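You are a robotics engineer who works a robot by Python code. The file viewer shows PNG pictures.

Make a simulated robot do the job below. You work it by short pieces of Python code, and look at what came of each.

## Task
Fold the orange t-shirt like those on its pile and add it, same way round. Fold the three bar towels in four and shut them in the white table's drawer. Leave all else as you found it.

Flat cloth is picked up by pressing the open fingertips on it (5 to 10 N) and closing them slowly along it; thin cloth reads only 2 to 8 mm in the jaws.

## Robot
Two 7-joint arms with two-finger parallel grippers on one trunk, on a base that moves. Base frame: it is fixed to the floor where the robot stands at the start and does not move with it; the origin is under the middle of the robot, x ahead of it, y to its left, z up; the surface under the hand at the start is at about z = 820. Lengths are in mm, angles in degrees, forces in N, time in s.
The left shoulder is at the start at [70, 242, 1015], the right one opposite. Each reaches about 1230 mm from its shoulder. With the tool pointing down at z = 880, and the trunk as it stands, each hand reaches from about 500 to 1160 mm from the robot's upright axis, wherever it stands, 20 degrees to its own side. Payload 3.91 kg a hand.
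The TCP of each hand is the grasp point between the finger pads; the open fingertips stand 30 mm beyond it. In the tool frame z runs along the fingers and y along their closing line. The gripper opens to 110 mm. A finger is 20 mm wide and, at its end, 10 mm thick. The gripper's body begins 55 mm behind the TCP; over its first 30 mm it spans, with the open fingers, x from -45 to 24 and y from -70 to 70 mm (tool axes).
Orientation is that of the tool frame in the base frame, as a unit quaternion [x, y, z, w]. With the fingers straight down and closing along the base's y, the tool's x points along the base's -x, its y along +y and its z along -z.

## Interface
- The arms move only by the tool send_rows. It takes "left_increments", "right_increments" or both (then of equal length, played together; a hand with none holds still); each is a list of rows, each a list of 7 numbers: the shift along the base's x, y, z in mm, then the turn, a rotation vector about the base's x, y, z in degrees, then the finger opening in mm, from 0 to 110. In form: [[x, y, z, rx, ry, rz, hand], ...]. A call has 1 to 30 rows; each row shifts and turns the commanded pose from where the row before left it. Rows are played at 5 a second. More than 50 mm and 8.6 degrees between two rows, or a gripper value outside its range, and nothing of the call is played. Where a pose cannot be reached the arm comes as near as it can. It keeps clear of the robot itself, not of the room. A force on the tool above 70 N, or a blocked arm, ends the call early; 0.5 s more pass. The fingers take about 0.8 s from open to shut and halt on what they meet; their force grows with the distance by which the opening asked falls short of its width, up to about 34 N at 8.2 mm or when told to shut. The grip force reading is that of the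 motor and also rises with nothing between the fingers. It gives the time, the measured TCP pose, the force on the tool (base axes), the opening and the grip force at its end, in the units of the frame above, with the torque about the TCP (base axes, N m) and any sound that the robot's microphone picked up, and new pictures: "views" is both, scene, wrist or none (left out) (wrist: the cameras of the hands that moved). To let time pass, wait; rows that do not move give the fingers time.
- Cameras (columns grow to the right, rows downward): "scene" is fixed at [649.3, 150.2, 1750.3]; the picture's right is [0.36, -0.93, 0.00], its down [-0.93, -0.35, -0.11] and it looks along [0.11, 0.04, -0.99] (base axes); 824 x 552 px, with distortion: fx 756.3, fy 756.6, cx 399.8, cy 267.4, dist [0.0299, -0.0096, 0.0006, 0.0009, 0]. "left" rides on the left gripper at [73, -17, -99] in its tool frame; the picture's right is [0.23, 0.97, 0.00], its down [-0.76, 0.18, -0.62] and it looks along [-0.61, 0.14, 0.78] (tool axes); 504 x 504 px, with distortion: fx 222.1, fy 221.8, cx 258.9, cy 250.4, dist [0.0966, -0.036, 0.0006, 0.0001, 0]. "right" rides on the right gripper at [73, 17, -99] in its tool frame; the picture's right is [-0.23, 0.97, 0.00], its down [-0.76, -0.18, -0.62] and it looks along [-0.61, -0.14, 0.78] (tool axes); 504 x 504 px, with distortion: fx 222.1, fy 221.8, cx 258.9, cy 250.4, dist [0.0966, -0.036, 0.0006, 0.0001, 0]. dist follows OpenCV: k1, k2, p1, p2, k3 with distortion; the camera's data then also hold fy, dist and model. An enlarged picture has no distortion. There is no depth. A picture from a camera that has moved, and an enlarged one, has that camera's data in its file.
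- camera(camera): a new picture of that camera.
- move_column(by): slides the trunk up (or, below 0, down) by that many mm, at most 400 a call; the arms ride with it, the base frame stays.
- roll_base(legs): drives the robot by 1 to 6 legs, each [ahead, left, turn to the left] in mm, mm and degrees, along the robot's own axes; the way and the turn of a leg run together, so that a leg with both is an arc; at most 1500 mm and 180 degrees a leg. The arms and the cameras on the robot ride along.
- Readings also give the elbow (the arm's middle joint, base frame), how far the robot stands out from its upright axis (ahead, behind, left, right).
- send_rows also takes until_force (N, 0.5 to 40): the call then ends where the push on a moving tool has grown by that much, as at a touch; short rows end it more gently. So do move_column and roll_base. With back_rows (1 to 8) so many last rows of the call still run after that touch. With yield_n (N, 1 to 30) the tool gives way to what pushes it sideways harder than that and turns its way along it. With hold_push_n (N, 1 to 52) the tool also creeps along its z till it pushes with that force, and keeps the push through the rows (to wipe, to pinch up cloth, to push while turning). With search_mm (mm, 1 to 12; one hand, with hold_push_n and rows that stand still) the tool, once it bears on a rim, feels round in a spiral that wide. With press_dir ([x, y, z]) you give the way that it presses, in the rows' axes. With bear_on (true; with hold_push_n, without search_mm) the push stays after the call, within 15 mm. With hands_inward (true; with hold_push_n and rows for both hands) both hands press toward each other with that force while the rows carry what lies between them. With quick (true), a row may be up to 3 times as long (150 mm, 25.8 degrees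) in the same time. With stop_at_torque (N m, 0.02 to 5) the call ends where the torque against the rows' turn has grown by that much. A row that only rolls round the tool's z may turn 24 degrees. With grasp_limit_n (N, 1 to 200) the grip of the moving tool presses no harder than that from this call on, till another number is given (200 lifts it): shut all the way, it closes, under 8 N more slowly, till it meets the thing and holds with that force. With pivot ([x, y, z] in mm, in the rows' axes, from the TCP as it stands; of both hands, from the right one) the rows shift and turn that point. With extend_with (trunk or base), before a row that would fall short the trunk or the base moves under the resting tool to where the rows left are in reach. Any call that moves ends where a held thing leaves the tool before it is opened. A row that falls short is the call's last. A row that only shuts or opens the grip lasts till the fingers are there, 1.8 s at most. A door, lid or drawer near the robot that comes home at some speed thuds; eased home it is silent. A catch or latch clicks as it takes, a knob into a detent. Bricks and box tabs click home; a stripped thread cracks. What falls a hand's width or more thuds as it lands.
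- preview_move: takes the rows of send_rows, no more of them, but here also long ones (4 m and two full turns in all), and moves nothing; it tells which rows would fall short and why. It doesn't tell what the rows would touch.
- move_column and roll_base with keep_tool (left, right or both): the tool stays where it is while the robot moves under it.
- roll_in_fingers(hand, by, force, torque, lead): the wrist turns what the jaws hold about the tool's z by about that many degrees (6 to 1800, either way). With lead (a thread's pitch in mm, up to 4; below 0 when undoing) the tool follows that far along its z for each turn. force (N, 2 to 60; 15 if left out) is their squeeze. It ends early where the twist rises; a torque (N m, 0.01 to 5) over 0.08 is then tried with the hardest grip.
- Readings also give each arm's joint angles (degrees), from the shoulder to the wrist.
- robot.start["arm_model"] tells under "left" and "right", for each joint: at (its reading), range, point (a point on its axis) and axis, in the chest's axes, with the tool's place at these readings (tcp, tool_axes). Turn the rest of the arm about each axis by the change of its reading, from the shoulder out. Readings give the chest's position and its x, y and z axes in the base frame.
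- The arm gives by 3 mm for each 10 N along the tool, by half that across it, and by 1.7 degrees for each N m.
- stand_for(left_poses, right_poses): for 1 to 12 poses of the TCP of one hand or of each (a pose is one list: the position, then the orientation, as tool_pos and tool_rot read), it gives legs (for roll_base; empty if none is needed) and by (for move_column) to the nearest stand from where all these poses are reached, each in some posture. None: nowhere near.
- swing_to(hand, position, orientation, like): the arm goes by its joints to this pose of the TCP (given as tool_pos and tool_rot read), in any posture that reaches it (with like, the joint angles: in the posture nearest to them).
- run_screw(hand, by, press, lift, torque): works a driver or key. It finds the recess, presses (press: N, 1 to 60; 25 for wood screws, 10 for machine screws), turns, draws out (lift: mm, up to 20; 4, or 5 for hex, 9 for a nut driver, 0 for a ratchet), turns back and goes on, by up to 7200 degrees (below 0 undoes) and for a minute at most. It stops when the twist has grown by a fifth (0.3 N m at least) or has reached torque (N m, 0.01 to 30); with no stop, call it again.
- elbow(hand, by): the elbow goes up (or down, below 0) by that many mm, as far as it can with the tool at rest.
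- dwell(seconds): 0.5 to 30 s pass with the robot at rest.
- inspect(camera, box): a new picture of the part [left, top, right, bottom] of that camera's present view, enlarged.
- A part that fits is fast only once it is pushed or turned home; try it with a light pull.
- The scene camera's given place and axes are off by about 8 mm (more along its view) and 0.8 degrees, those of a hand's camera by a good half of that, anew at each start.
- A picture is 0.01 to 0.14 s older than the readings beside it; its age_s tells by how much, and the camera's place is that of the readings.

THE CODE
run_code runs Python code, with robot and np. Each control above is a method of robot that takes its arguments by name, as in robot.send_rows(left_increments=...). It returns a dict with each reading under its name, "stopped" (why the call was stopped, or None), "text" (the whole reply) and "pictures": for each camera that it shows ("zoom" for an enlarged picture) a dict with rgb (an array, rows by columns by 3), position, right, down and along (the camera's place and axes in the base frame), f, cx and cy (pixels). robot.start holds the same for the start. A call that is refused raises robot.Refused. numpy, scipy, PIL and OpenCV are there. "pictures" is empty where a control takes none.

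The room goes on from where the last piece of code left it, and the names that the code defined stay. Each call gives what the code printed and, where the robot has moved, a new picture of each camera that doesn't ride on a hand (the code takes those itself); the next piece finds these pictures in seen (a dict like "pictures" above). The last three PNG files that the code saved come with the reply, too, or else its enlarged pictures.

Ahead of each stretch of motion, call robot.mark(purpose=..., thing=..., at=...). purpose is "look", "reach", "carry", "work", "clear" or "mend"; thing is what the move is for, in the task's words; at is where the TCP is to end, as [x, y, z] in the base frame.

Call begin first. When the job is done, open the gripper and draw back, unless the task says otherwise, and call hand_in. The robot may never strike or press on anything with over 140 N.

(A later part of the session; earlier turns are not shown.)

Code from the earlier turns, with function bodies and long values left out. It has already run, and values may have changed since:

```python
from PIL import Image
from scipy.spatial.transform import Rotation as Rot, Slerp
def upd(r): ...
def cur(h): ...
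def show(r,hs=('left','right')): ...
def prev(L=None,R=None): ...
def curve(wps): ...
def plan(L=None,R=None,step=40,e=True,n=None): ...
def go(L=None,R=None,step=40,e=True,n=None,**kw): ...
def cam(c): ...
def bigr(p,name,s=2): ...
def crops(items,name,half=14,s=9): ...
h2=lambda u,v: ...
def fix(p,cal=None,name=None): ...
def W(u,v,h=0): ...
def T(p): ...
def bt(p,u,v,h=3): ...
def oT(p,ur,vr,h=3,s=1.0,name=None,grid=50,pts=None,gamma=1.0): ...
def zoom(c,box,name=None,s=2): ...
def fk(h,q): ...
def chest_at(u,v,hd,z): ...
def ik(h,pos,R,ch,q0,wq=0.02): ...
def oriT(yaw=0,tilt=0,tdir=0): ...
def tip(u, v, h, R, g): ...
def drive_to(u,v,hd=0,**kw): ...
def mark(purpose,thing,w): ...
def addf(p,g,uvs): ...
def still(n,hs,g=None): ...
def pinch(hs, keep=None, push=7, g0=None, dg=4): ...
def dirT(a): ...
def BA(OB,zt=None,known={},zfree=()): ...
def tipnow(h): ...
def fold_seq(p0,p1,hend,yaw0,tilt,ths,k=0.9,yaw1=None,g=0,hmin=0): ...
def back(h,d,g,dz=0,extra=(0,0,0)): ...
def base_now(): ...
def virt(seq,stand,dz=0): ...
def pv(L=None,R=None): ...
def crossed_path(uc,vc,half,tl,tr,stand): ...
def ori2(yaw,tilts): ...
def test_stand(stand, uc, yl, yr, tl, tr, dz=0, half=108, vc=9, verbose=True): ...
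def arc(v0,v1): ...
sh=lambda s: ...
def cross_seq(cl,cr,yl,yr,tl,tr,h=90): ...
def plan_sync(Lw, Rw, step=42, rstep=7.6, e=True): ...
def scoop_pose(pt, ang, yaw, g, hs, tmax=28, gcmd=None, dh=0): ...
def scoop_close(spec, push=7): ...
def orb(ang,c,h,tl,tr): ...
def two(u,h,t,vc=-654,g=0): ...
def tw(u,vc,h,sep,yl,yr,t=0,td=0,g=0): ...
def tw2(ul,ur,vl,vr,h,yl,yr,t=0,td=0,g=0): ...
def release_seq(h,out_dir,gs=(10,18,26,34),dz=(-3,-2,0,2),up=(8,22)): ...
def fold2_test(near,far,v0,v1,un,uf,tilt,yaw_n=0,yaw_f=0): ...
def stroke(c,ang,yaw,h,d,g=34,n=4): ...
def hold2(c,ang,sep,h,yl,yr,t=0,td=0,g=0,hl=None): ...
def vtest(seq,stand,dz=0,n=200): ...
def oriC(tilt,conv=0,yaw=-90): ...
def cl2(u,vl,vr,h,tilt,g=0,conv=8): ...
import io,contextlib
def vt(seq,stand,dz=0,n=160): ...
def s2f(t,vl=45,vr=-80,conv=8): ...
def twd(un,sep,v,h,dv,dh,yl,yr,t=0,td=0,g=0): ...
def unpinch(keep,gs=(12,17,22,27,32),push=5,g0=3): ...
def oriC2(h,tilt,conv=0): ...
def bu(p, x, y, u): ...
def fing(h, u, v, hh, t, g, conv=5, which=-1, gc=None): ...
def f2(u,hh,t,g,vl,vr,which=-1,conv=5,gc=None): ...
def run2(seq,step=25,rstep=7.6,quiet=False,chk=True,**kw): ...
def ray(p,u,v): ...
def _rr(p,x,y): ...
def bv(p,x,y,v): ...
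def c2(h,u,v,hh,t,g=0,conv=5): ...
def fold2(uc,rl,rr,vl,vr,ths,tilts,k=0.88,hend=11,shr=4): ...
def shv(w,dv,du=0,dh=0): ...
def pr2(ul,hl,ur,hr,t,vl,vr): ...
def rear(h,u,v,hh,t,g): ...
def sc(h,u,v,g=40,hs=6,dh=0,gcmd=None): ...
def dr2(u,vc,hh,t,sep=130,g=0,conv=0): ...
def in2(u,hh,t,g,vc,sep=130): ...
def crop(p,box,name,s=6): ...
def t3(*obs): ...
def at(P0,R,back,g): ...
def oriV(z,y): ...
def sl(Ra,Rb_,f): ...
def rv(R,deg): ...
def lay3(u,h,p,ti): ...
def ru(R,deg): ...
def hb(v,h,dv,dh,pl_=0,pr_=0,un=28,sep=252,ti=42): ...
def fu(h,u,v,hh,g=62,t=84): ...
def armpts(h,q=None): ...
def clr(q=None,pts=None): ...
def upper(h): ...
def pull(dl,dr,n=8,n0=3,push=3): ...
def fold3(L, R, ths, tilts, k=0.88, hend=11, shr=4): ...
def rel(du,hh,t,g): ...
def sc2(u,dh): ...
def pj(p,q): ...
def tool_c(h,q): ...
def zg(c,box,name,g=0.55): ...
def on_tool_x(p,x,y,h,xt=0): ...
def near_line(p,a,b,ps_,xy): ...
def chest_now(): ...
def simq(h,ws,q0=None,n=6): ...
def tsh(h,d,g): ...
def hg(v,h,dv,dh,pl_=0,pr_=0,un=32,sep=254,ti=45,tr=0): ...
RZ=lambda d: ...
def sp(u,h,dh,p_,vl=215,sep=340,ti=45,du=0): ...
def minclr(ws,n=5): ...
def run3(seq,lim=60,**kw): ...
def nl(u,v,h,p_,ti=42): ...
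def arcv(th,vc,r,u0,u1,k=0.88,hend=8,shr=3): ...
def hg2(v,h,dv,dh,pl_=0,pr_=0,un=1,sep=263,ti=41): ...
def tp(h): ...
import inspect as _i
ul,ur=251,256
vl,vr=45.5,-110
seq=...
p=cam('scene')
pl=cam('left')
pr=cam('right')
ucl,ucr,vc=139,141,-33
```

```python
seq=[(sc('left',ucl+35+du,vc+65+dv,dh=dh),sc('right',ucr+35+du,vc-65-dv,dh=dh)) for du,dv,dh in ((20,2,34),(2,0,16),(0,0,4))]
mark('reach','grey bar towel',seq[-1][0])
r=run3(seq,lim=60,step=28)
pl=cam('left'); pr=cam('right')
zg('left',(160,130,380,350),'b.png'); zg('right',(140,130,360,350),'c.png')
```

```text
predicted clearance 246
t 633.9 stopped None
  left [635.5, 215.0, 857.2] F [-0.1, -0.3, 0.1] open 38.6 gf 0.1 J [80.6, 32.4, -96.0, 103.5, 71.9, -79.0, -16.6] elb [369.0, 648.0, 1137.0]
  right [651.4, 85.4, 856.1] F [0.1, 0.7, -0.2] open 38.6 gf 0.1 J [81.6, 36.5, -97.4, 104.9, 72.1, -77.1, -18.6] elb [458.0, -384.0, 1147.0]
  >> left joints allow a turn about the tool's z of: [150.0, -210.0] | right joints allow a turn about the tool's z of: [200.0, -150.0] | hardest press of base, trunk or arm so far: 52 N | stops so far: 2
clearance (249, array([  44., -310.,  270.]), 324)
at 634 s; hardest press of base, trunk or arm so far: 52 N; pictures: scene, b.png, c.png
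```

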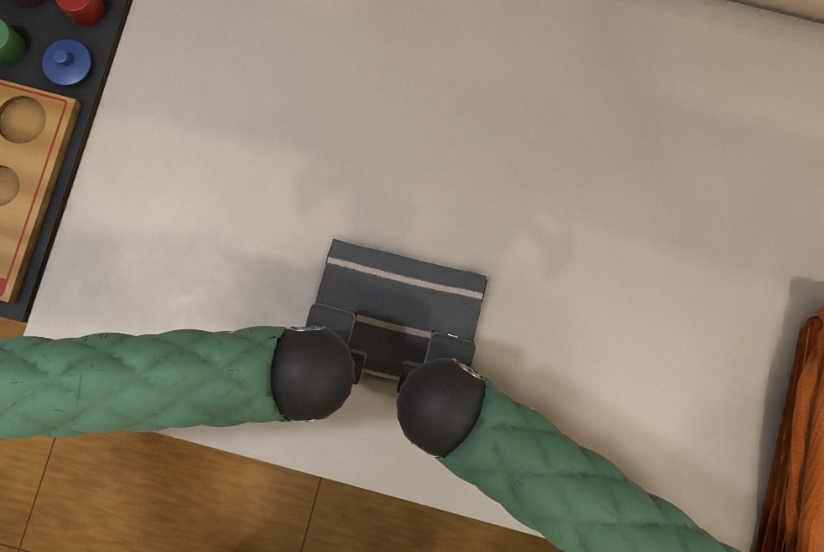

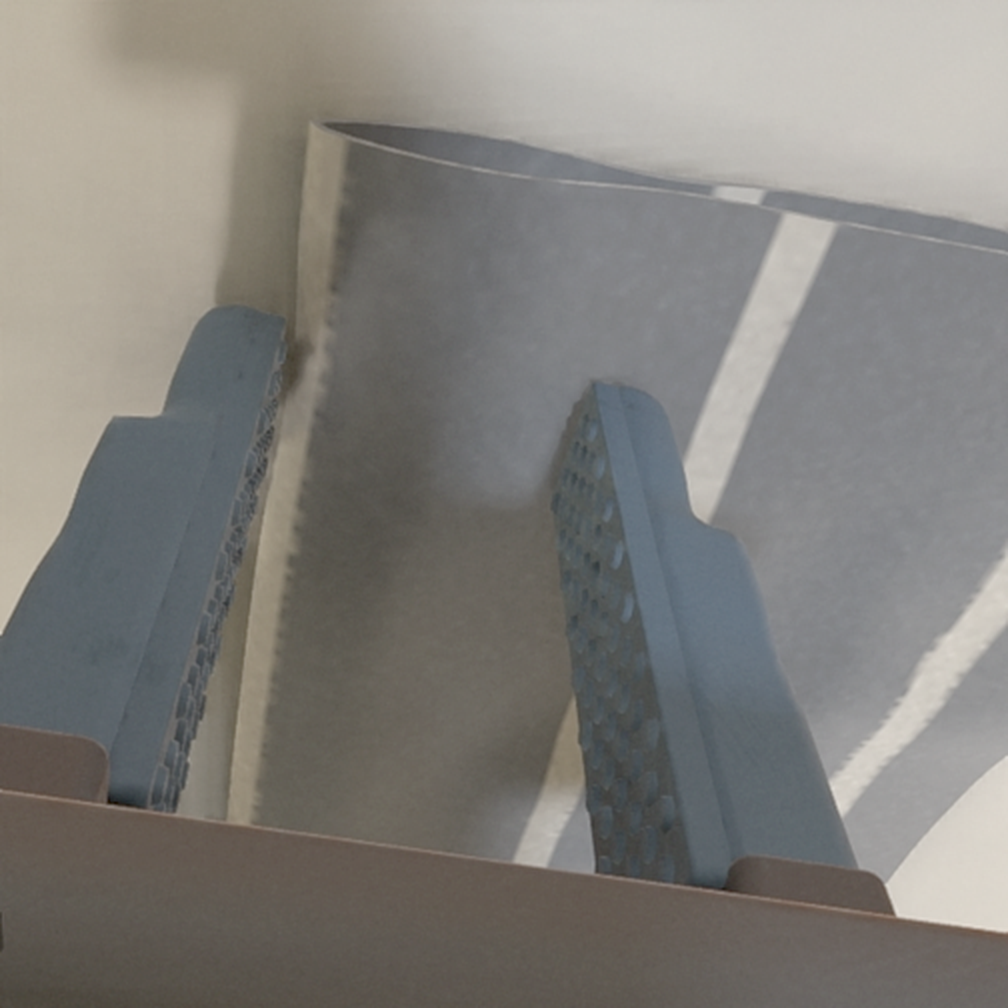

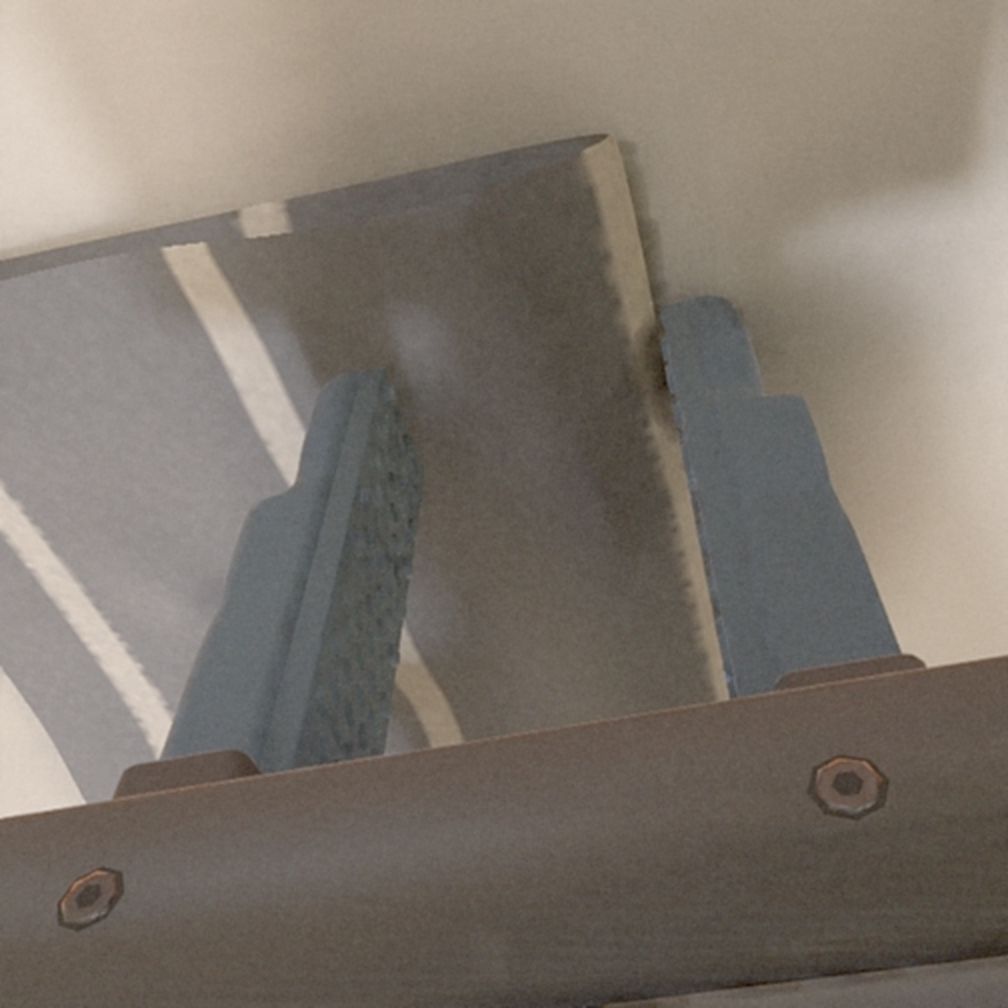

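```python
r=upd(robot.send_rows(**still(5,['left','right']),hold_push_n=6)); show(r)
print(tipnow('left'),tipnow('right'))
r=scoop_close({'left':(0,-90,6,28),'right':(0,90,6,28)})
zg('left',(160,130,380,350),'b.png'); zg('right',(140,130,360,350),'c.png')
print(tipnow('left'),tipnow('right'))
```

```text
t 635.2 stopped None
  left [636.4, 215.1, 853.8] F [0.3, -0.9, 5.7] open 38.6 gf 0.1 J [80.3, 32.2, -96.0, 102.9, 72.0, -78.8, -17.0] elb [370.0, 647.0, 1134.0]
  right [651.9, 85.7, 853.8] F [-0.7, 1.0, 6.3] open 38.6 gf 0.4 J [81.3, 36.4, -97.3, 104.5, 72.2, -76.9, -18.9] elb [458.0, -383.0, 1145.0]
  >> left joints allow a turn about the tool's z of: [150.0, -210.0] | right joints allow a turn about the tool's z of: [200.0, -150.0] | hardest press of base, trunk or arm so far: 52 N | stops so far: 2
[154.8  31.9   4. ] [157.3 -98.4   4.1]
t 637.3 stopped None
  left [644.2, 216.0, 852.5] F [-3.1, 0.3, 3.7] open 2.3 gf 31.2 J [80.0, 33.3, -97.4, 106.8, 58.0, -75.7, -10.6] elb [364.0, 655.0, 1131.0]
  right [658.8, 87.0, 854.0] F [-1.7, 0.5, 7.4] open 5.9 gf 25.7 J [80.9, 37.5, -98.5, 108.5, 58.1, -73.8, -12.5] elb [453.0, -392.0, 1141.0]
  >> left joints allow a turn about the tool's z of: [180.0, -250.0] | right joints allow a turn about the tool's z of: [250.0, -170.0] | hardest press of base, trunk or arm so far: 52 N | stops so far: 2
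[168.9  32.    4.2] [170.5 -97.8   5.8]
at 637 s; hardest press of base, trunk or arm so far: 52 N; pictures: scene, b.png, c.png
```

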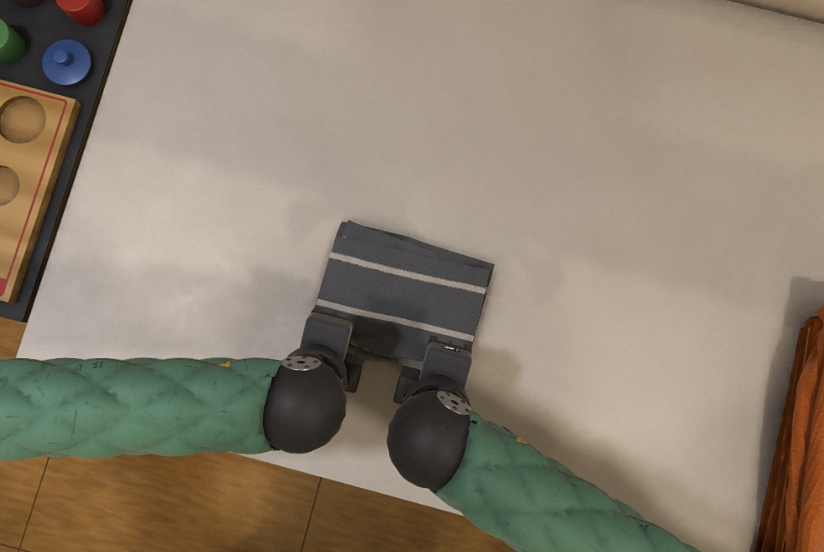

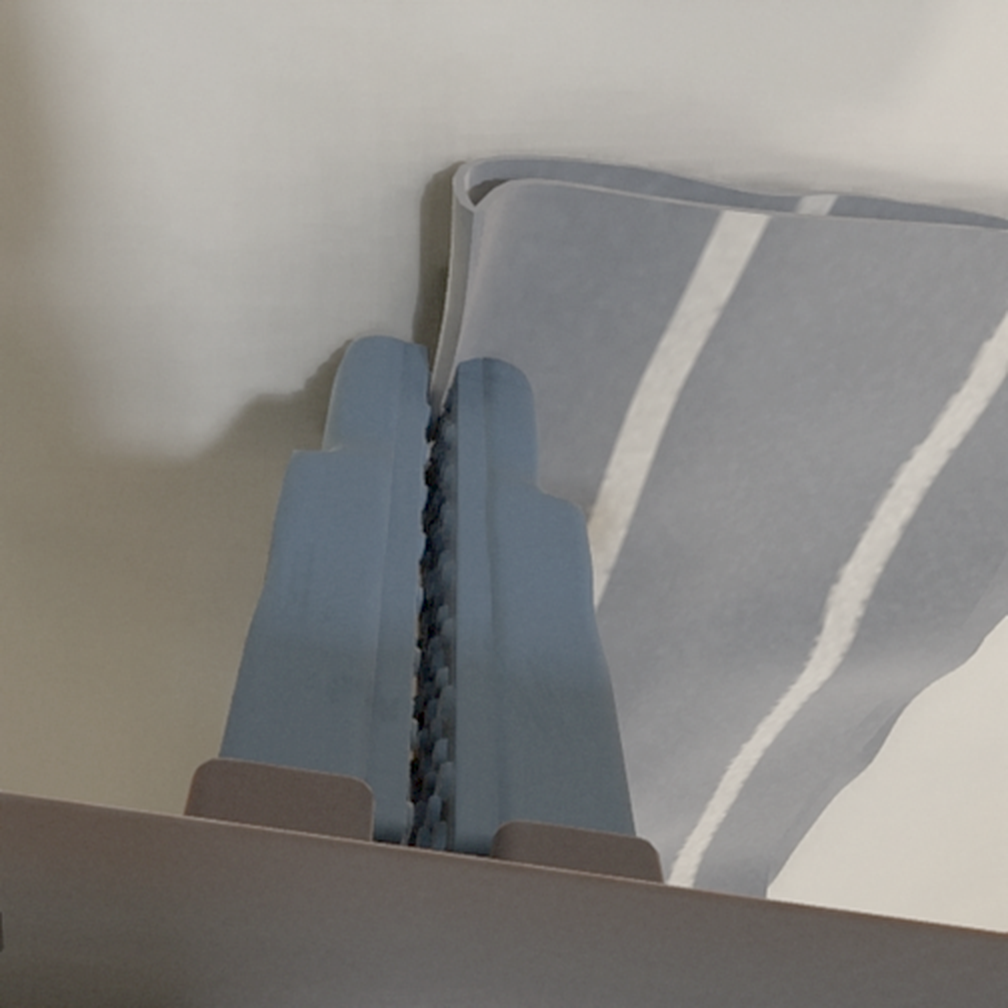

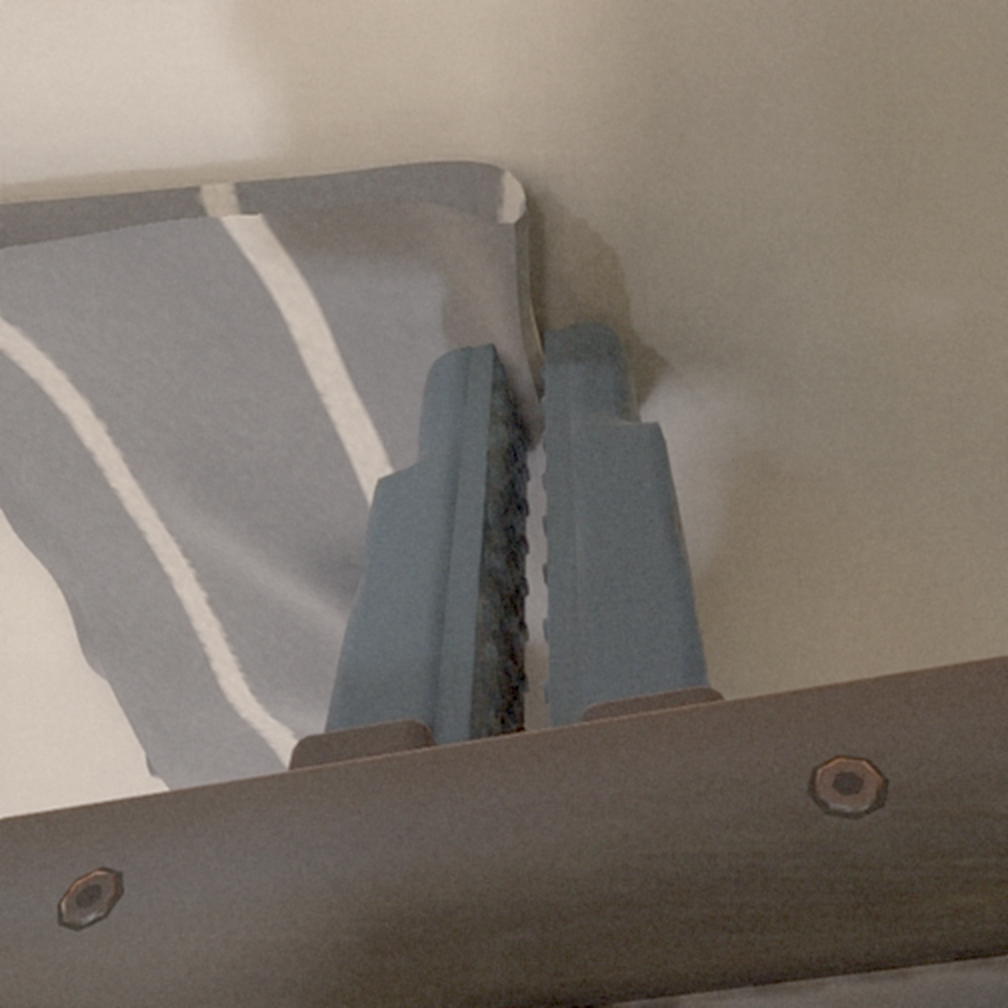

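```python
p=cam('scene'); z=zoom('scene',(290,190,520,380)); oT(z,(130,340),(-170,100),5,3.6,'a.png',gamma=0.6,grid=20)
r=upd(robot.dwell(seconds=0.5)) if False else None
pl=cam('left'); pr=cam('right')
Image.fromarray(np.hstack([(255*(np.asarray(x['rgb'])/255.)**0.7).astype(np.uint8) for x in (pl,pr)])).resize((1512,756),Image.LANCZOS).save('b.png')
print(robot.camera(camera='right').keys())
```

```text
dict_keys(['stopped', 'text', 'taken', 'pictures'])
at 637 s; hardest press of base, trunk or arm so far: 52 N; pictures: a.png, b.png
```

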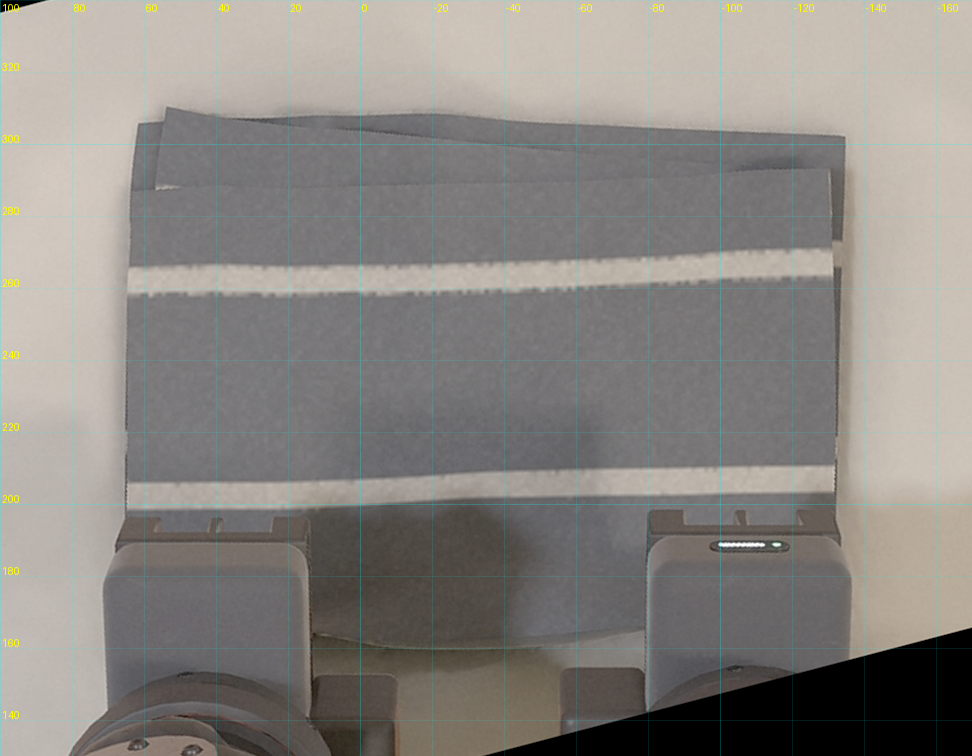

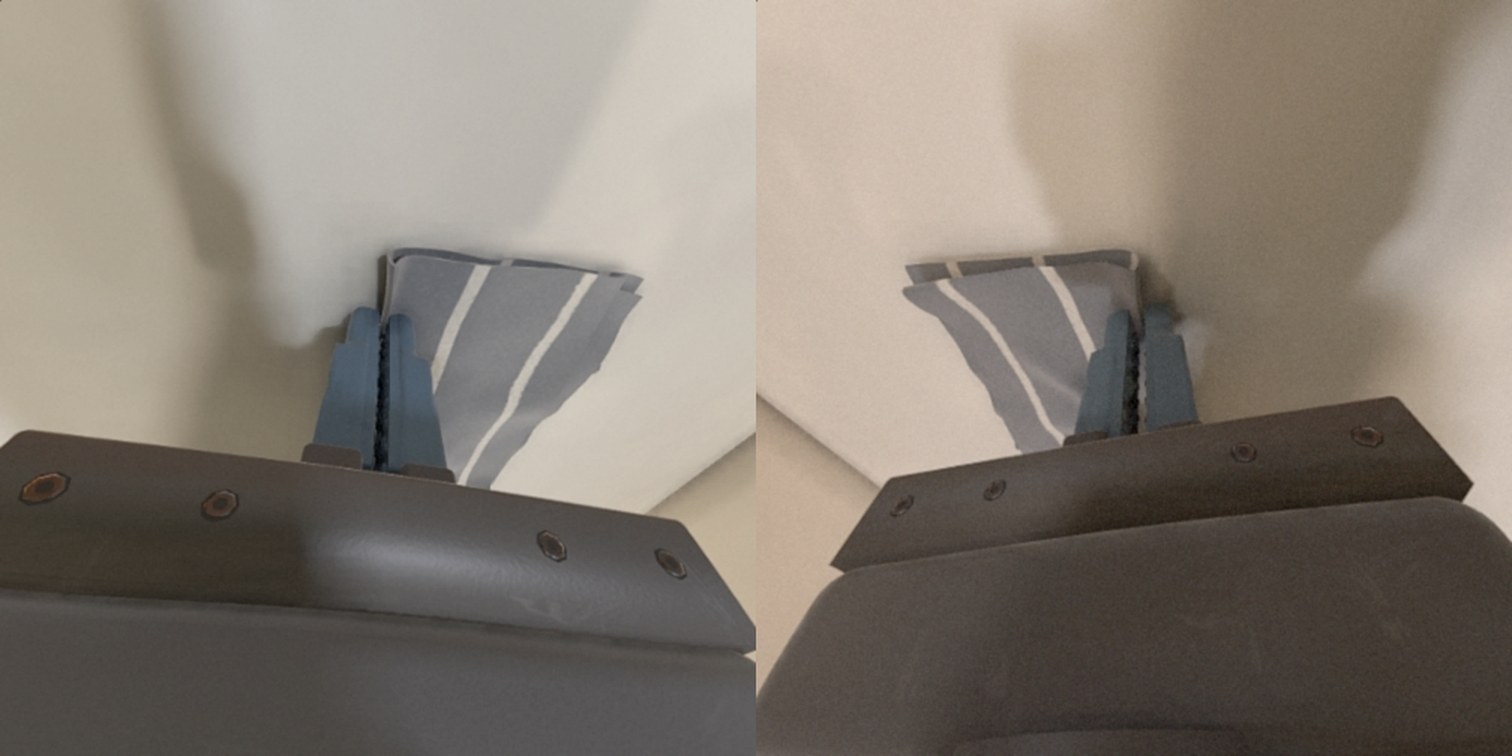

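```python
uc=140
seq=[dr2(uc+33,vc,25,24),dr2(uc+69,vc,72,20),dr2(uc+95,vc,135,12),dr2(uc+78,vc-30,182,8)]
mark('carry','grey bar towel',seq[-1][0])
r=run3(seq,lim=60,step=24)
pl=cam('left'); pr=cam('right')
Image.fromarray(np.hstack([(255*(np.asarray(x['rgb'])/255.)**0.7).astype(np.uint8) for x in (pl,pr)])).resize((1512,756),Image.LANCZOS).save('a.png')
zg('left',(160,130,380,350),'b.png'); zg('right',(140,130,360,350),'c.png')
```

```text
predicted clearance 235
t 640.7 stopped None
  left [702.1, 191.4, 1030.3] F [-0.1, -0.1, -0.4] open 2.0 gf 31.3 J [90.1, 28.0, -89.1, 96.5, 82.0, -87.9, -21.7] elb [399.0, 613.0, 1220.0]
  right [715.9, 62.2, 1029.1] F [0.3, 0.9, -0.4] open 4.7 gf 22.2 J [91.4, 37.5, -90.9, 100.1, 83.6, -86.1, -26.8] elb [459.0, -391.0, 1229.0]
  >> left joints allow a turn about the tool's z of: [150.0, -200.0] | right joints allow a turn about the tool's z of: [200.0, -140.0] | hardest press of base, trunk or arm so far: 52 N | stops so far: 2
clearance (379, array([   0., -461.,  405.]), 405)
at 644 s; hardest press of base, trunk or arm so far: 52 N; pictures: scene, a.png, b.png, c.png
```

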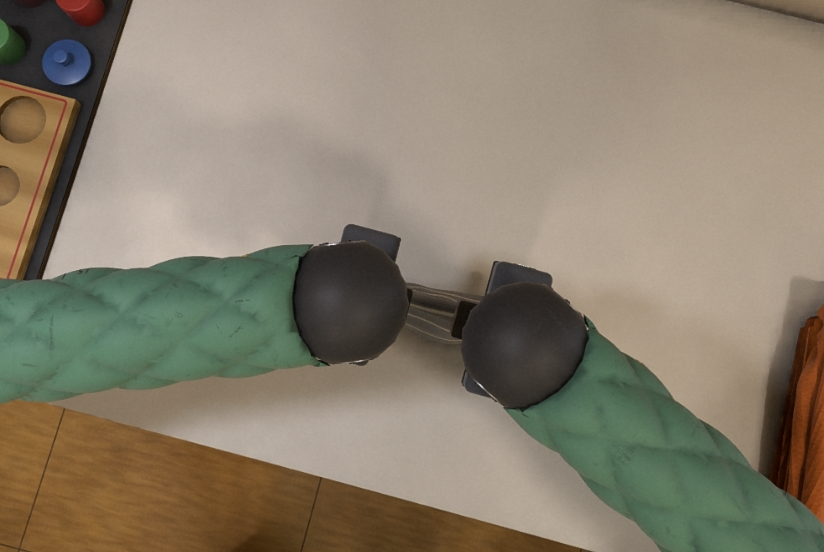

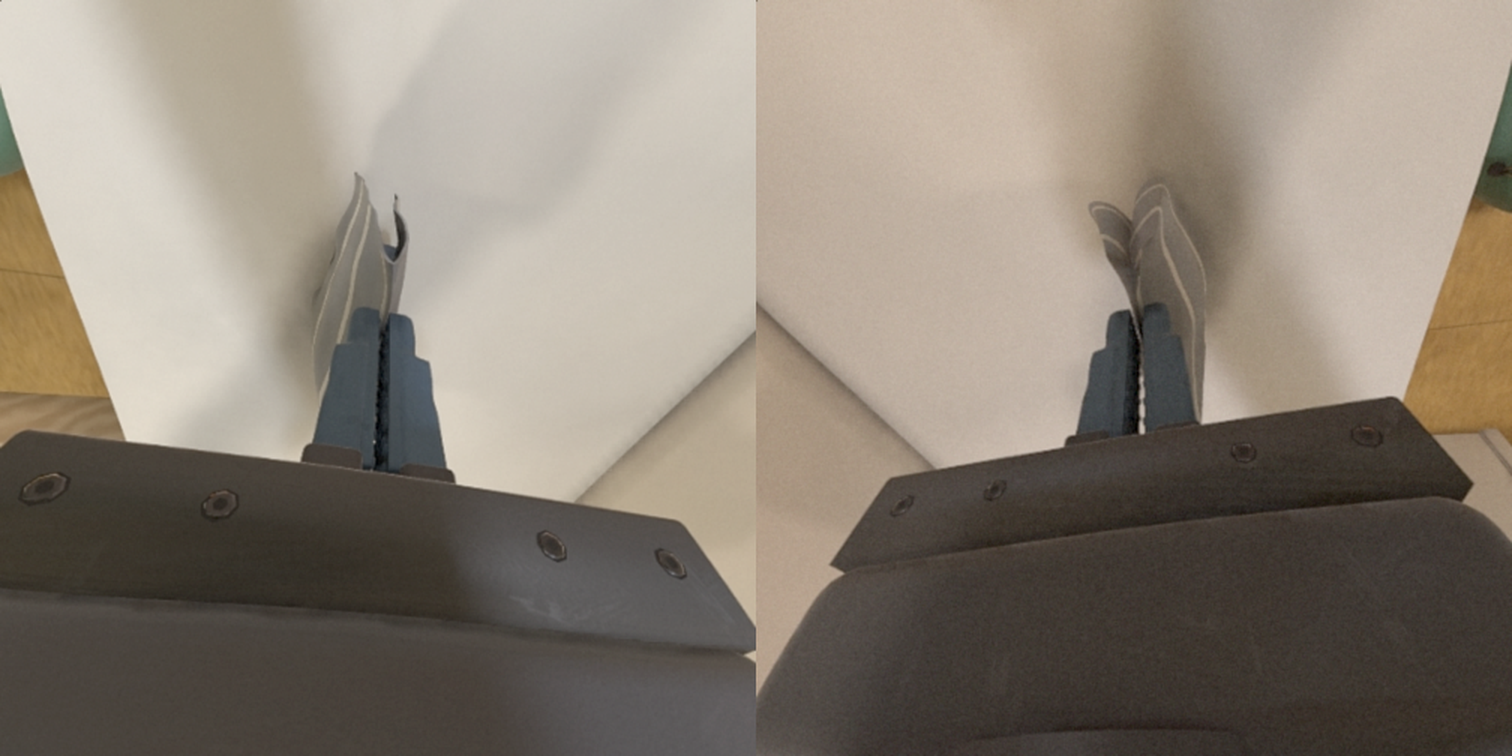

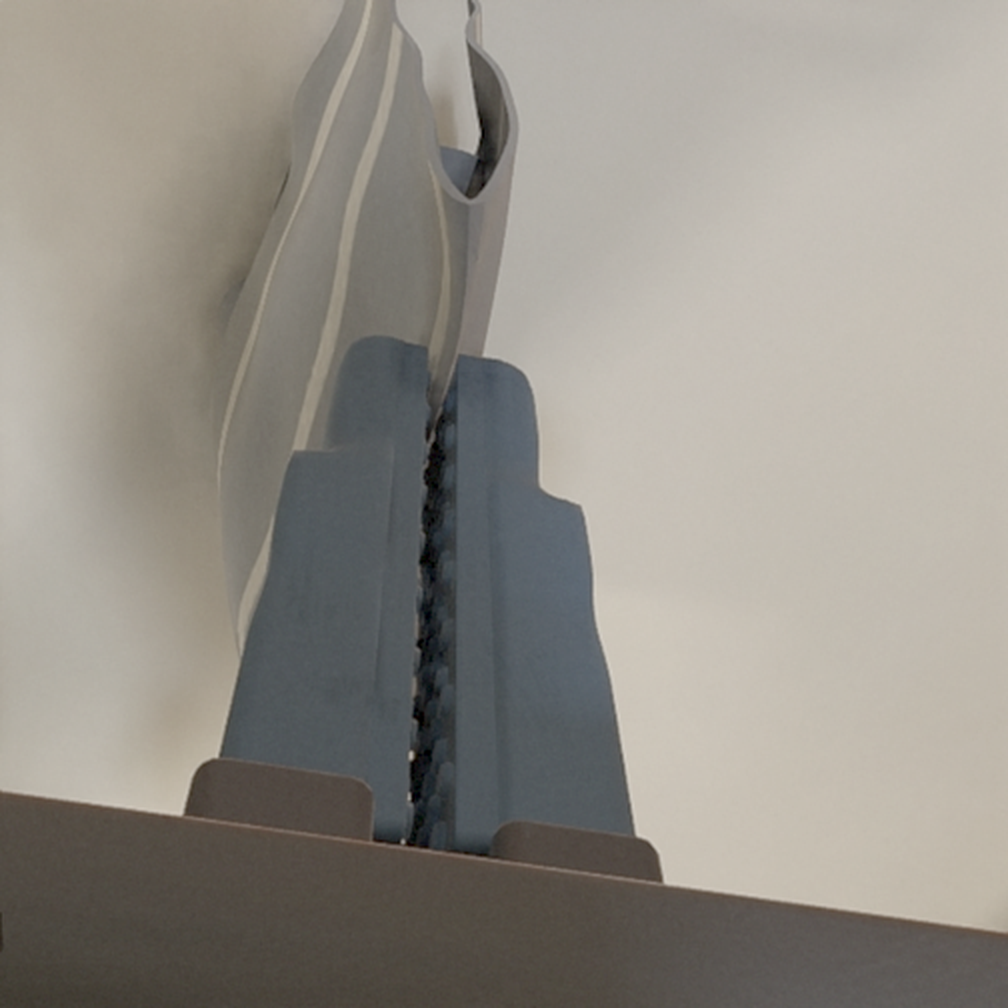

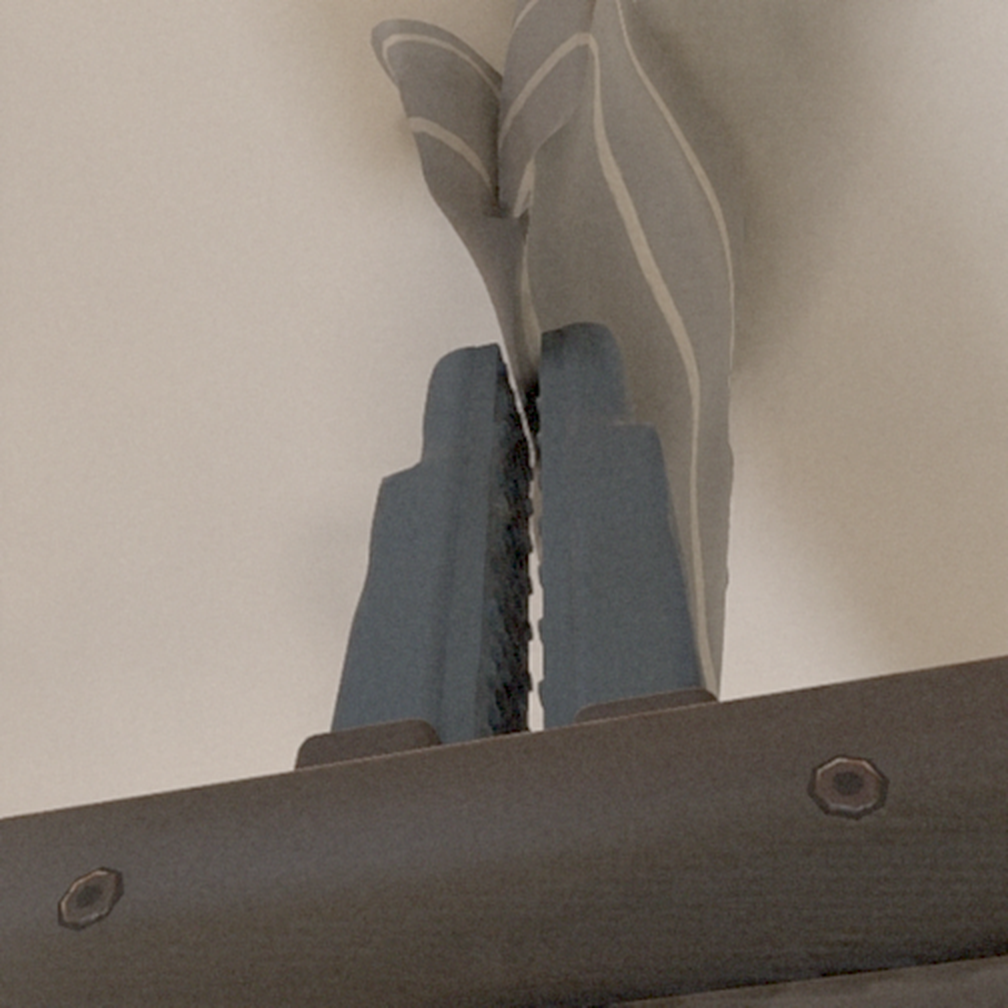

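```python
z1=zg('left',(190,95,310,215),'a.png',0.8); z2=zg('right',(200,100,320,220),'b.png',0.8); z3=zg('scene',(380,250,500,370),'c.png',0.5)
print(tipnow('left'),tipnow('right'))
```

```text
[218.2   1.7 180.6] [ 218.6 -128.4  179.4]
at 644 s; hardest press of base, trunk or arm so far: 52 N; pictures: a.png, b.png, c.png
```

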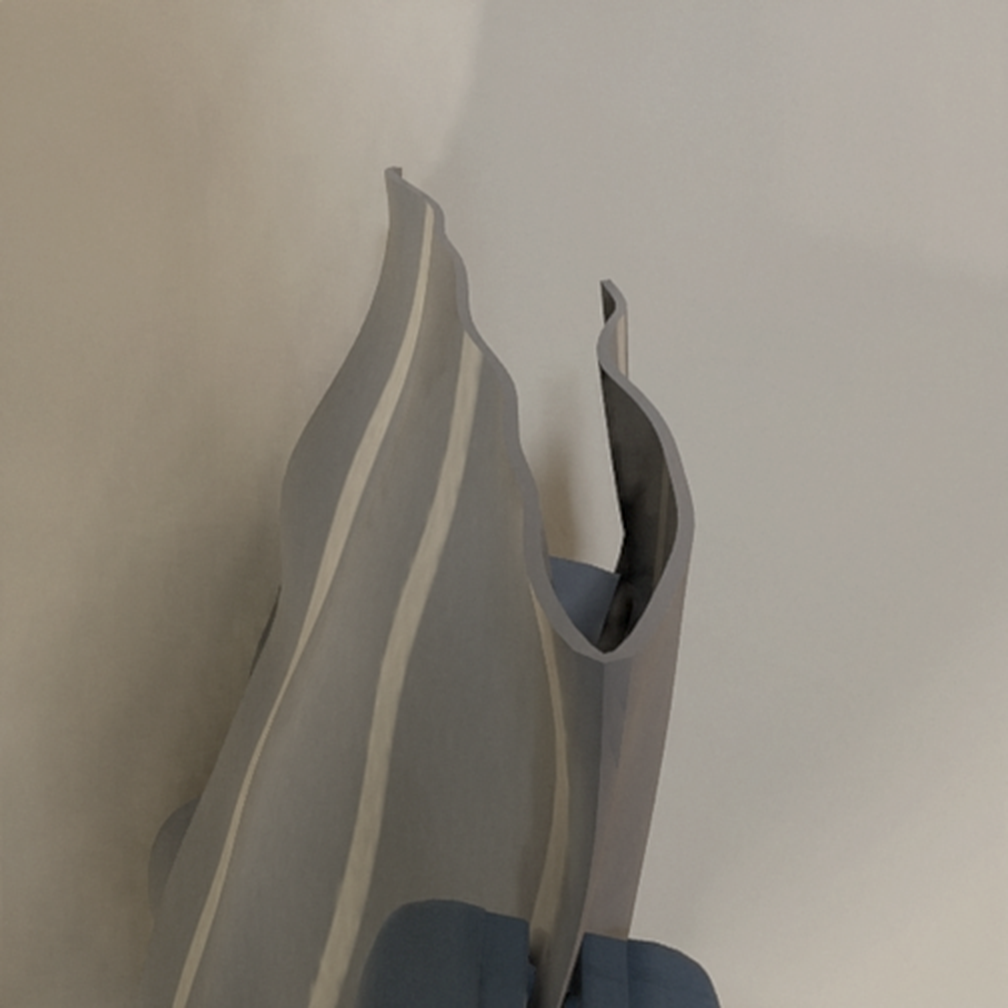

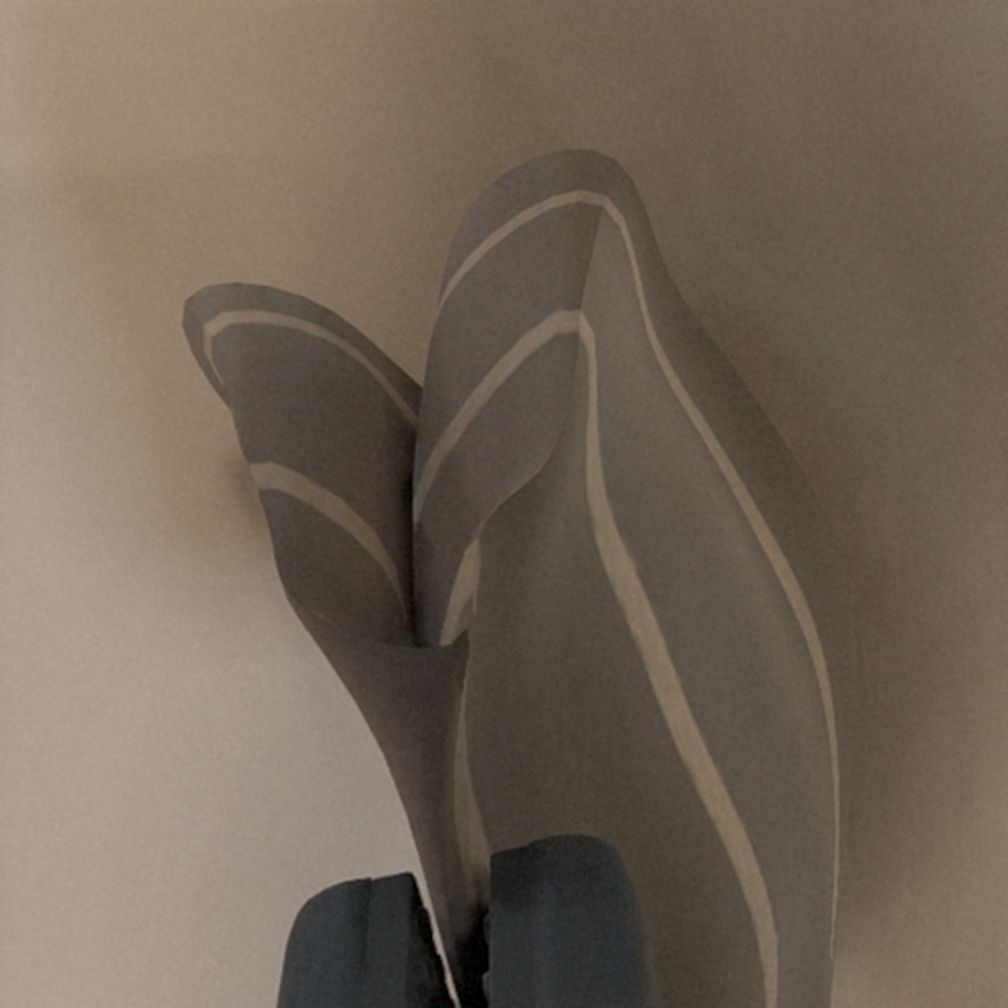

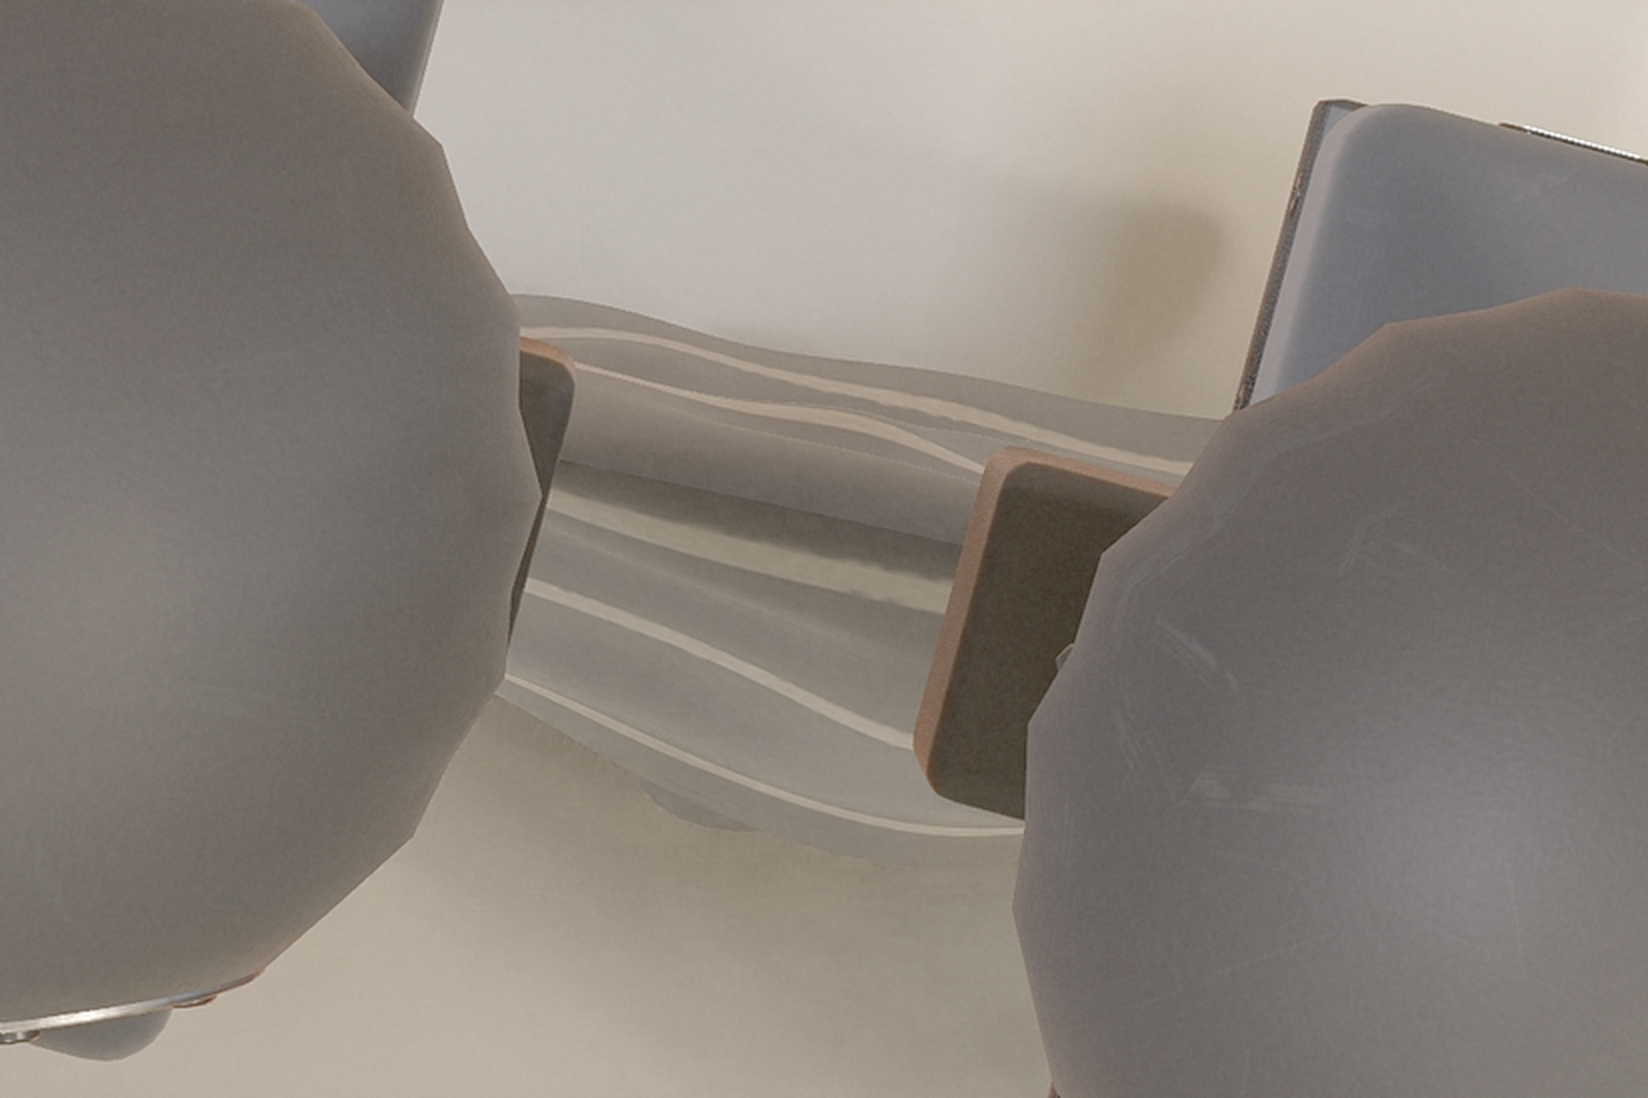

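```python
def along(z,px,ds):
    p=fix(z); d=ray(p,px) ; return [np.round(T(np.array(p['position'])+d/np.linalg.norm(d)*s)) for s in ds]
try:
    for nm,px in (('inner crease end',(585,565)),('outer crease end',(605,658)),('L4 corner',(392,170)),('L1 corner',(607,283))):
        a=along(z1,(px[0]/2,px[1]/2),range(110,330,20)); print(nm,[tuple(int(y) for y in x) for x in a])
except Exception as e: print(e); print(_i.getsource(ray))
```

```text
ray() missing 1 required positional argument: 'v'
at 644 s; hardest press of base, trunk or arm so far: 52 N; pictures: none, as the robot has not moved
```

```python
print(np.asarray(z1['rgb']).shape)
def along(z,px,ds):
    p=fix(z); d=ray(p,*px); return [T(np.array(p['position'])+d*s) for s in ds]
G=np.array([219,-128,188.])
for nm,px in (('inner crease end',(585,565)),('outer crease end',(605,658)),('L4 corner',(392,170)),('L1 corner',(607,283))):
    a=along(z1,(px[0]/2,px[1]/2),range(110,330,20)); print(nm,[tuple(int(y) for y in x)+(int(np.linalg.norm(x-G)),) for x in a])
```

```text
(504, 504, 3)
inner crease end [(211, 39, 195, 167), (215, 33, 177, 161), (219, 27, 158, 158), (223, 21, 139, 157), (226, 16, 120, 159), (230, 10, 102, 163), (234, 4, 83, 169), (238, -1, 64, 178), (242, -6, 45, 188), (246, -12, 27, 199), (250, -18, 8, 212)]
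outer crease end [(213, 35, 197, 163), (217, 28, 179, 156), (221, 21, 160, 152), (225, 15, 142, 150), (230, 8, 123, 151), (234, 2, 105, 155), (238, -4, 87, 160), (243, -10, 68, 168), (247, -17, 50, 178), (251, -23, 31, 190), (255, -30, 13, 203)]
L4 corner [(198, 54, 190, 184), (200, 51, 170, 181), (201, 49, 151, 181), (203, 46, 131, 183), (204, 43, 111, 188), (206, 40, 91, 194), (208, 37, 72, 202), (209, 34, 52, 211), (211, 31, 32, 222), (212, 28, 12, 234), (214, 25, -6, 248)]
L1 corner [(209, 52, 192, 180), (213, 49, 173, 177), (217, 45, 153, 177), (220, 42, 134, 178), (224, 38, 114, 182), (228, 35, 95, 188), (232, 32, 76, 195), (235, 28, 56, 205), (239, 25, 37, 215), (243, 21, 18, 227), (246, 18, -1, 240)]
at 644 s; hardest press of base, trunk or arm so far: 52 N; pictures: none, as the robot has not moved
```

```python
for nm,px in (('lobe L3/4',(580,150)),('lobe L1/2',(215,285)),('vertex',(440,645))):
    a=along(z2,(px[0]/2,px[1]/2),range(110,330,30)); print(nm,[tuple(int(y) for y in x) for x in a])
RT=Rot.from_euler('z',5.85,degrees=True)
def pair(c,rho,psi,t=0,dl=0,gl=0,gr=0,sep=130):
    # both tips astride c (table frame); towel rolled by rho in its plane, yawed by psi; dl: left deeper
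    Q=Rot.from_euler('z',psi,degrees=True)*Rot.from_euler('x',-rho,degrees=True); out=[]
    for h,s,d,g in(('left',1,dl,gl),('right',-1,0,gr)):
        R=RT*Q*RT.inv()*oriC2(h,t,0)
        q=np.array(c,float)+Q.apply([0,s*sep/2,0])+d*RT.inv().apply(R.apply([0,0,1]))
        out.append(tip(q[0],q[1],q[2],R,g))
    return tuple(out)
w=pair((218,-63,182),0,0,8); print([np.round(w[i][0]-cur(h)[0],1) for i,h in enumerate(('left','right'))],[round(np.degrees((w[i][1]*cur(h)[1].inv()).magnitude()),1) for i,h in enumerate(('left','right'))])
for psi in (30,45,60,80):
    seq=[pair((222,-63,215),28,psi*0.33,4),pair((230,-63,240),56,psi*0.67,0),pair((240,-63,250),85,psi,0)]
    print('psi',psi); simq('left',[x[0] for x in seq]); simq('right',[x[1] for x in seq])
    a,b=plan_sync([x[0] for x in seq],[x[1] for x in seq],step=25,rstep=7.6)
    with contextlib.redirect_stdout(io.StringIO()): t=prev(a,b)['text']
    print(len(a),t[:500])
```

```text
lobe L3/4 [(194, -186, 200), (198, -181, 171), (202, -176, 142), (205, -172, 112), (209, -167, 83), (212, -162, 54), (216, -157, 24), (220, -152, -4)]
lobe L1/2 [(213, -185, 205), (222, -180, 177), (231, -174, 148), (240, -169, 120), (249, -164, 92), (258, -159, 64), (266, -154, 36), (275, -149, 7)]
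vertex [(206, -165, 208), (213, -155, 181), (219, -144, 154), (226, -134, 126), (233, -123, 99), (240, -113, 72), (247, -102, 45), (253, -92, 17)]
[array([-0.2,  0.4,  1.4]), array([-0.7,  0.3,  2.6])] [np.float64(0.3), np.float64(0.5)]
psi 30
   [ 80.  36. -79. 100.  88. -68. -17.] err 0.0 elb [-81. 517. 329.] wr [179.  92. 378.] 
   [ 68.  40. -71. 104.  88. -43. -15.] err 0.0 elb [-126.  552.  250.] wr [155. 142. 309.] 
   [ 53.  38. -63. 105.  72. -14.  -9.] err 0.0 elb [-165.  533.  144.] wr [128. 132. 205.] 
   [ 102.   26. -102.   93.   81. -104.  -36.] err 0.0 elb [ -39. -458.  491.] wr [199. -21. 439.] 457
   [ 118.    9. -127.   90.   83. -104.  -41.] err 0.0 elb [ -48. -316.  632.] wr [180.  74. 417.] 539
   [ 123.   -4. -141.   93.   72. -108.  -40.] err 0.0 elb [ -66. -196.  665.] wr [133. 122. 334.] 520
14 every row is in reach
psi 45
   [ 81.  36. -80. 102.  85. -68. -10.] err 0.0 elb [-82. 520. 330.] wr [166.  88. 378.] 
   [ 69.  41. -73. 109.  70. -42.   6.] err 0.0 elb [-129.  557.  252.] wr [120. 126. 309.] 
   [ 42.  31. -51. 110.  25. -27.  27.] err 0.0 elb [-198.  486.   60.] wr [ 81.  96. 204.] 
   [ 101.   26. -100.   94.   78. -103.  -41.] err 0.0 elb [ -39. -463.  485.] wr [195. -23. 439.] 452
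   [ 116.   14. -121.   95.   73. -104.  -47.] err 0.0 elb [ -43. -354.  608.] wr [157.  63. 417.] 529
   [ 123.    2. -137.  102.   56. -105.  -42.] err 0.0 elb [ -62. -255.  665.] wr [ 89.  88. 334.] 493
15 every row is in reach
psi 60
   [ 81.  37. -80. 104.  82. -68.  -3.] err 0.0 elb [-83. 521. 332.] wr [153.  83. 378.] 
   [ 68.  40. -72. 112.  54. -46.  26.] err 0.0 elb [-127.  551.  242.] wr [ 89. 104. 309.] 
   [ 42.  29. -53. 113.  -3. -42.  51.] err 0.0 elb [-193.  461.   48.] wr [ 45.  49. 204.] 
   [ 101.   27. -100.   94.   77. -102.  -46.] err 0.0 elb [ -40. -466.  483.] wr [192. -25. 439.] 450
   [ 112.   18. -115.   98.   63. -103.  -55.] err 0.0 elb [ -39. -394.  573.] wr [136.  49. 417.] 505
   [ 117.   13. -129.  109.   35. -103.  -51.] err 0.0 elb [ -48. -354.  619.] wr [ 55.  44. 334.] 464
16 every row is in reach
psi 80
   [ 81.  37. -81. 106.  77. -68.   6.] err 0.0 elb [-83. 521. 333.] wr [137.  74. 378.] 
   [ 67.  38. -73. 116.  37. -57.  46.] err 0.0 elb [-116.  531.  233.] wr [ 54.  67. 309.] 
   [ 52.  27. -68. 113. -19. -68.  72.] err 0.0 elb [-134.  441.  101.] wr [ 19. -24. 204.] 
   [ 101.   27. -100.   95.   75.  -99.  -51.] err 0.0 elb [ -43. -471.  484.] wr [188. -29. 439.] 450
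   [ 109.   23. -111.  103.   53.  -98.  -64.] err 0.0 elb [ -44. -433.  550.] wr [112.  24. 417.] 482
   [ 113.   25. -124.  116.   16.  -90.  -60.] err 0.0 elb [ -61. -455.  575.] wr [ 30. -26. 334.] 419
18 every row is in reach
at 644 s; hardest press of base, trunk or arm so far: 52 N; pictures: scene
```

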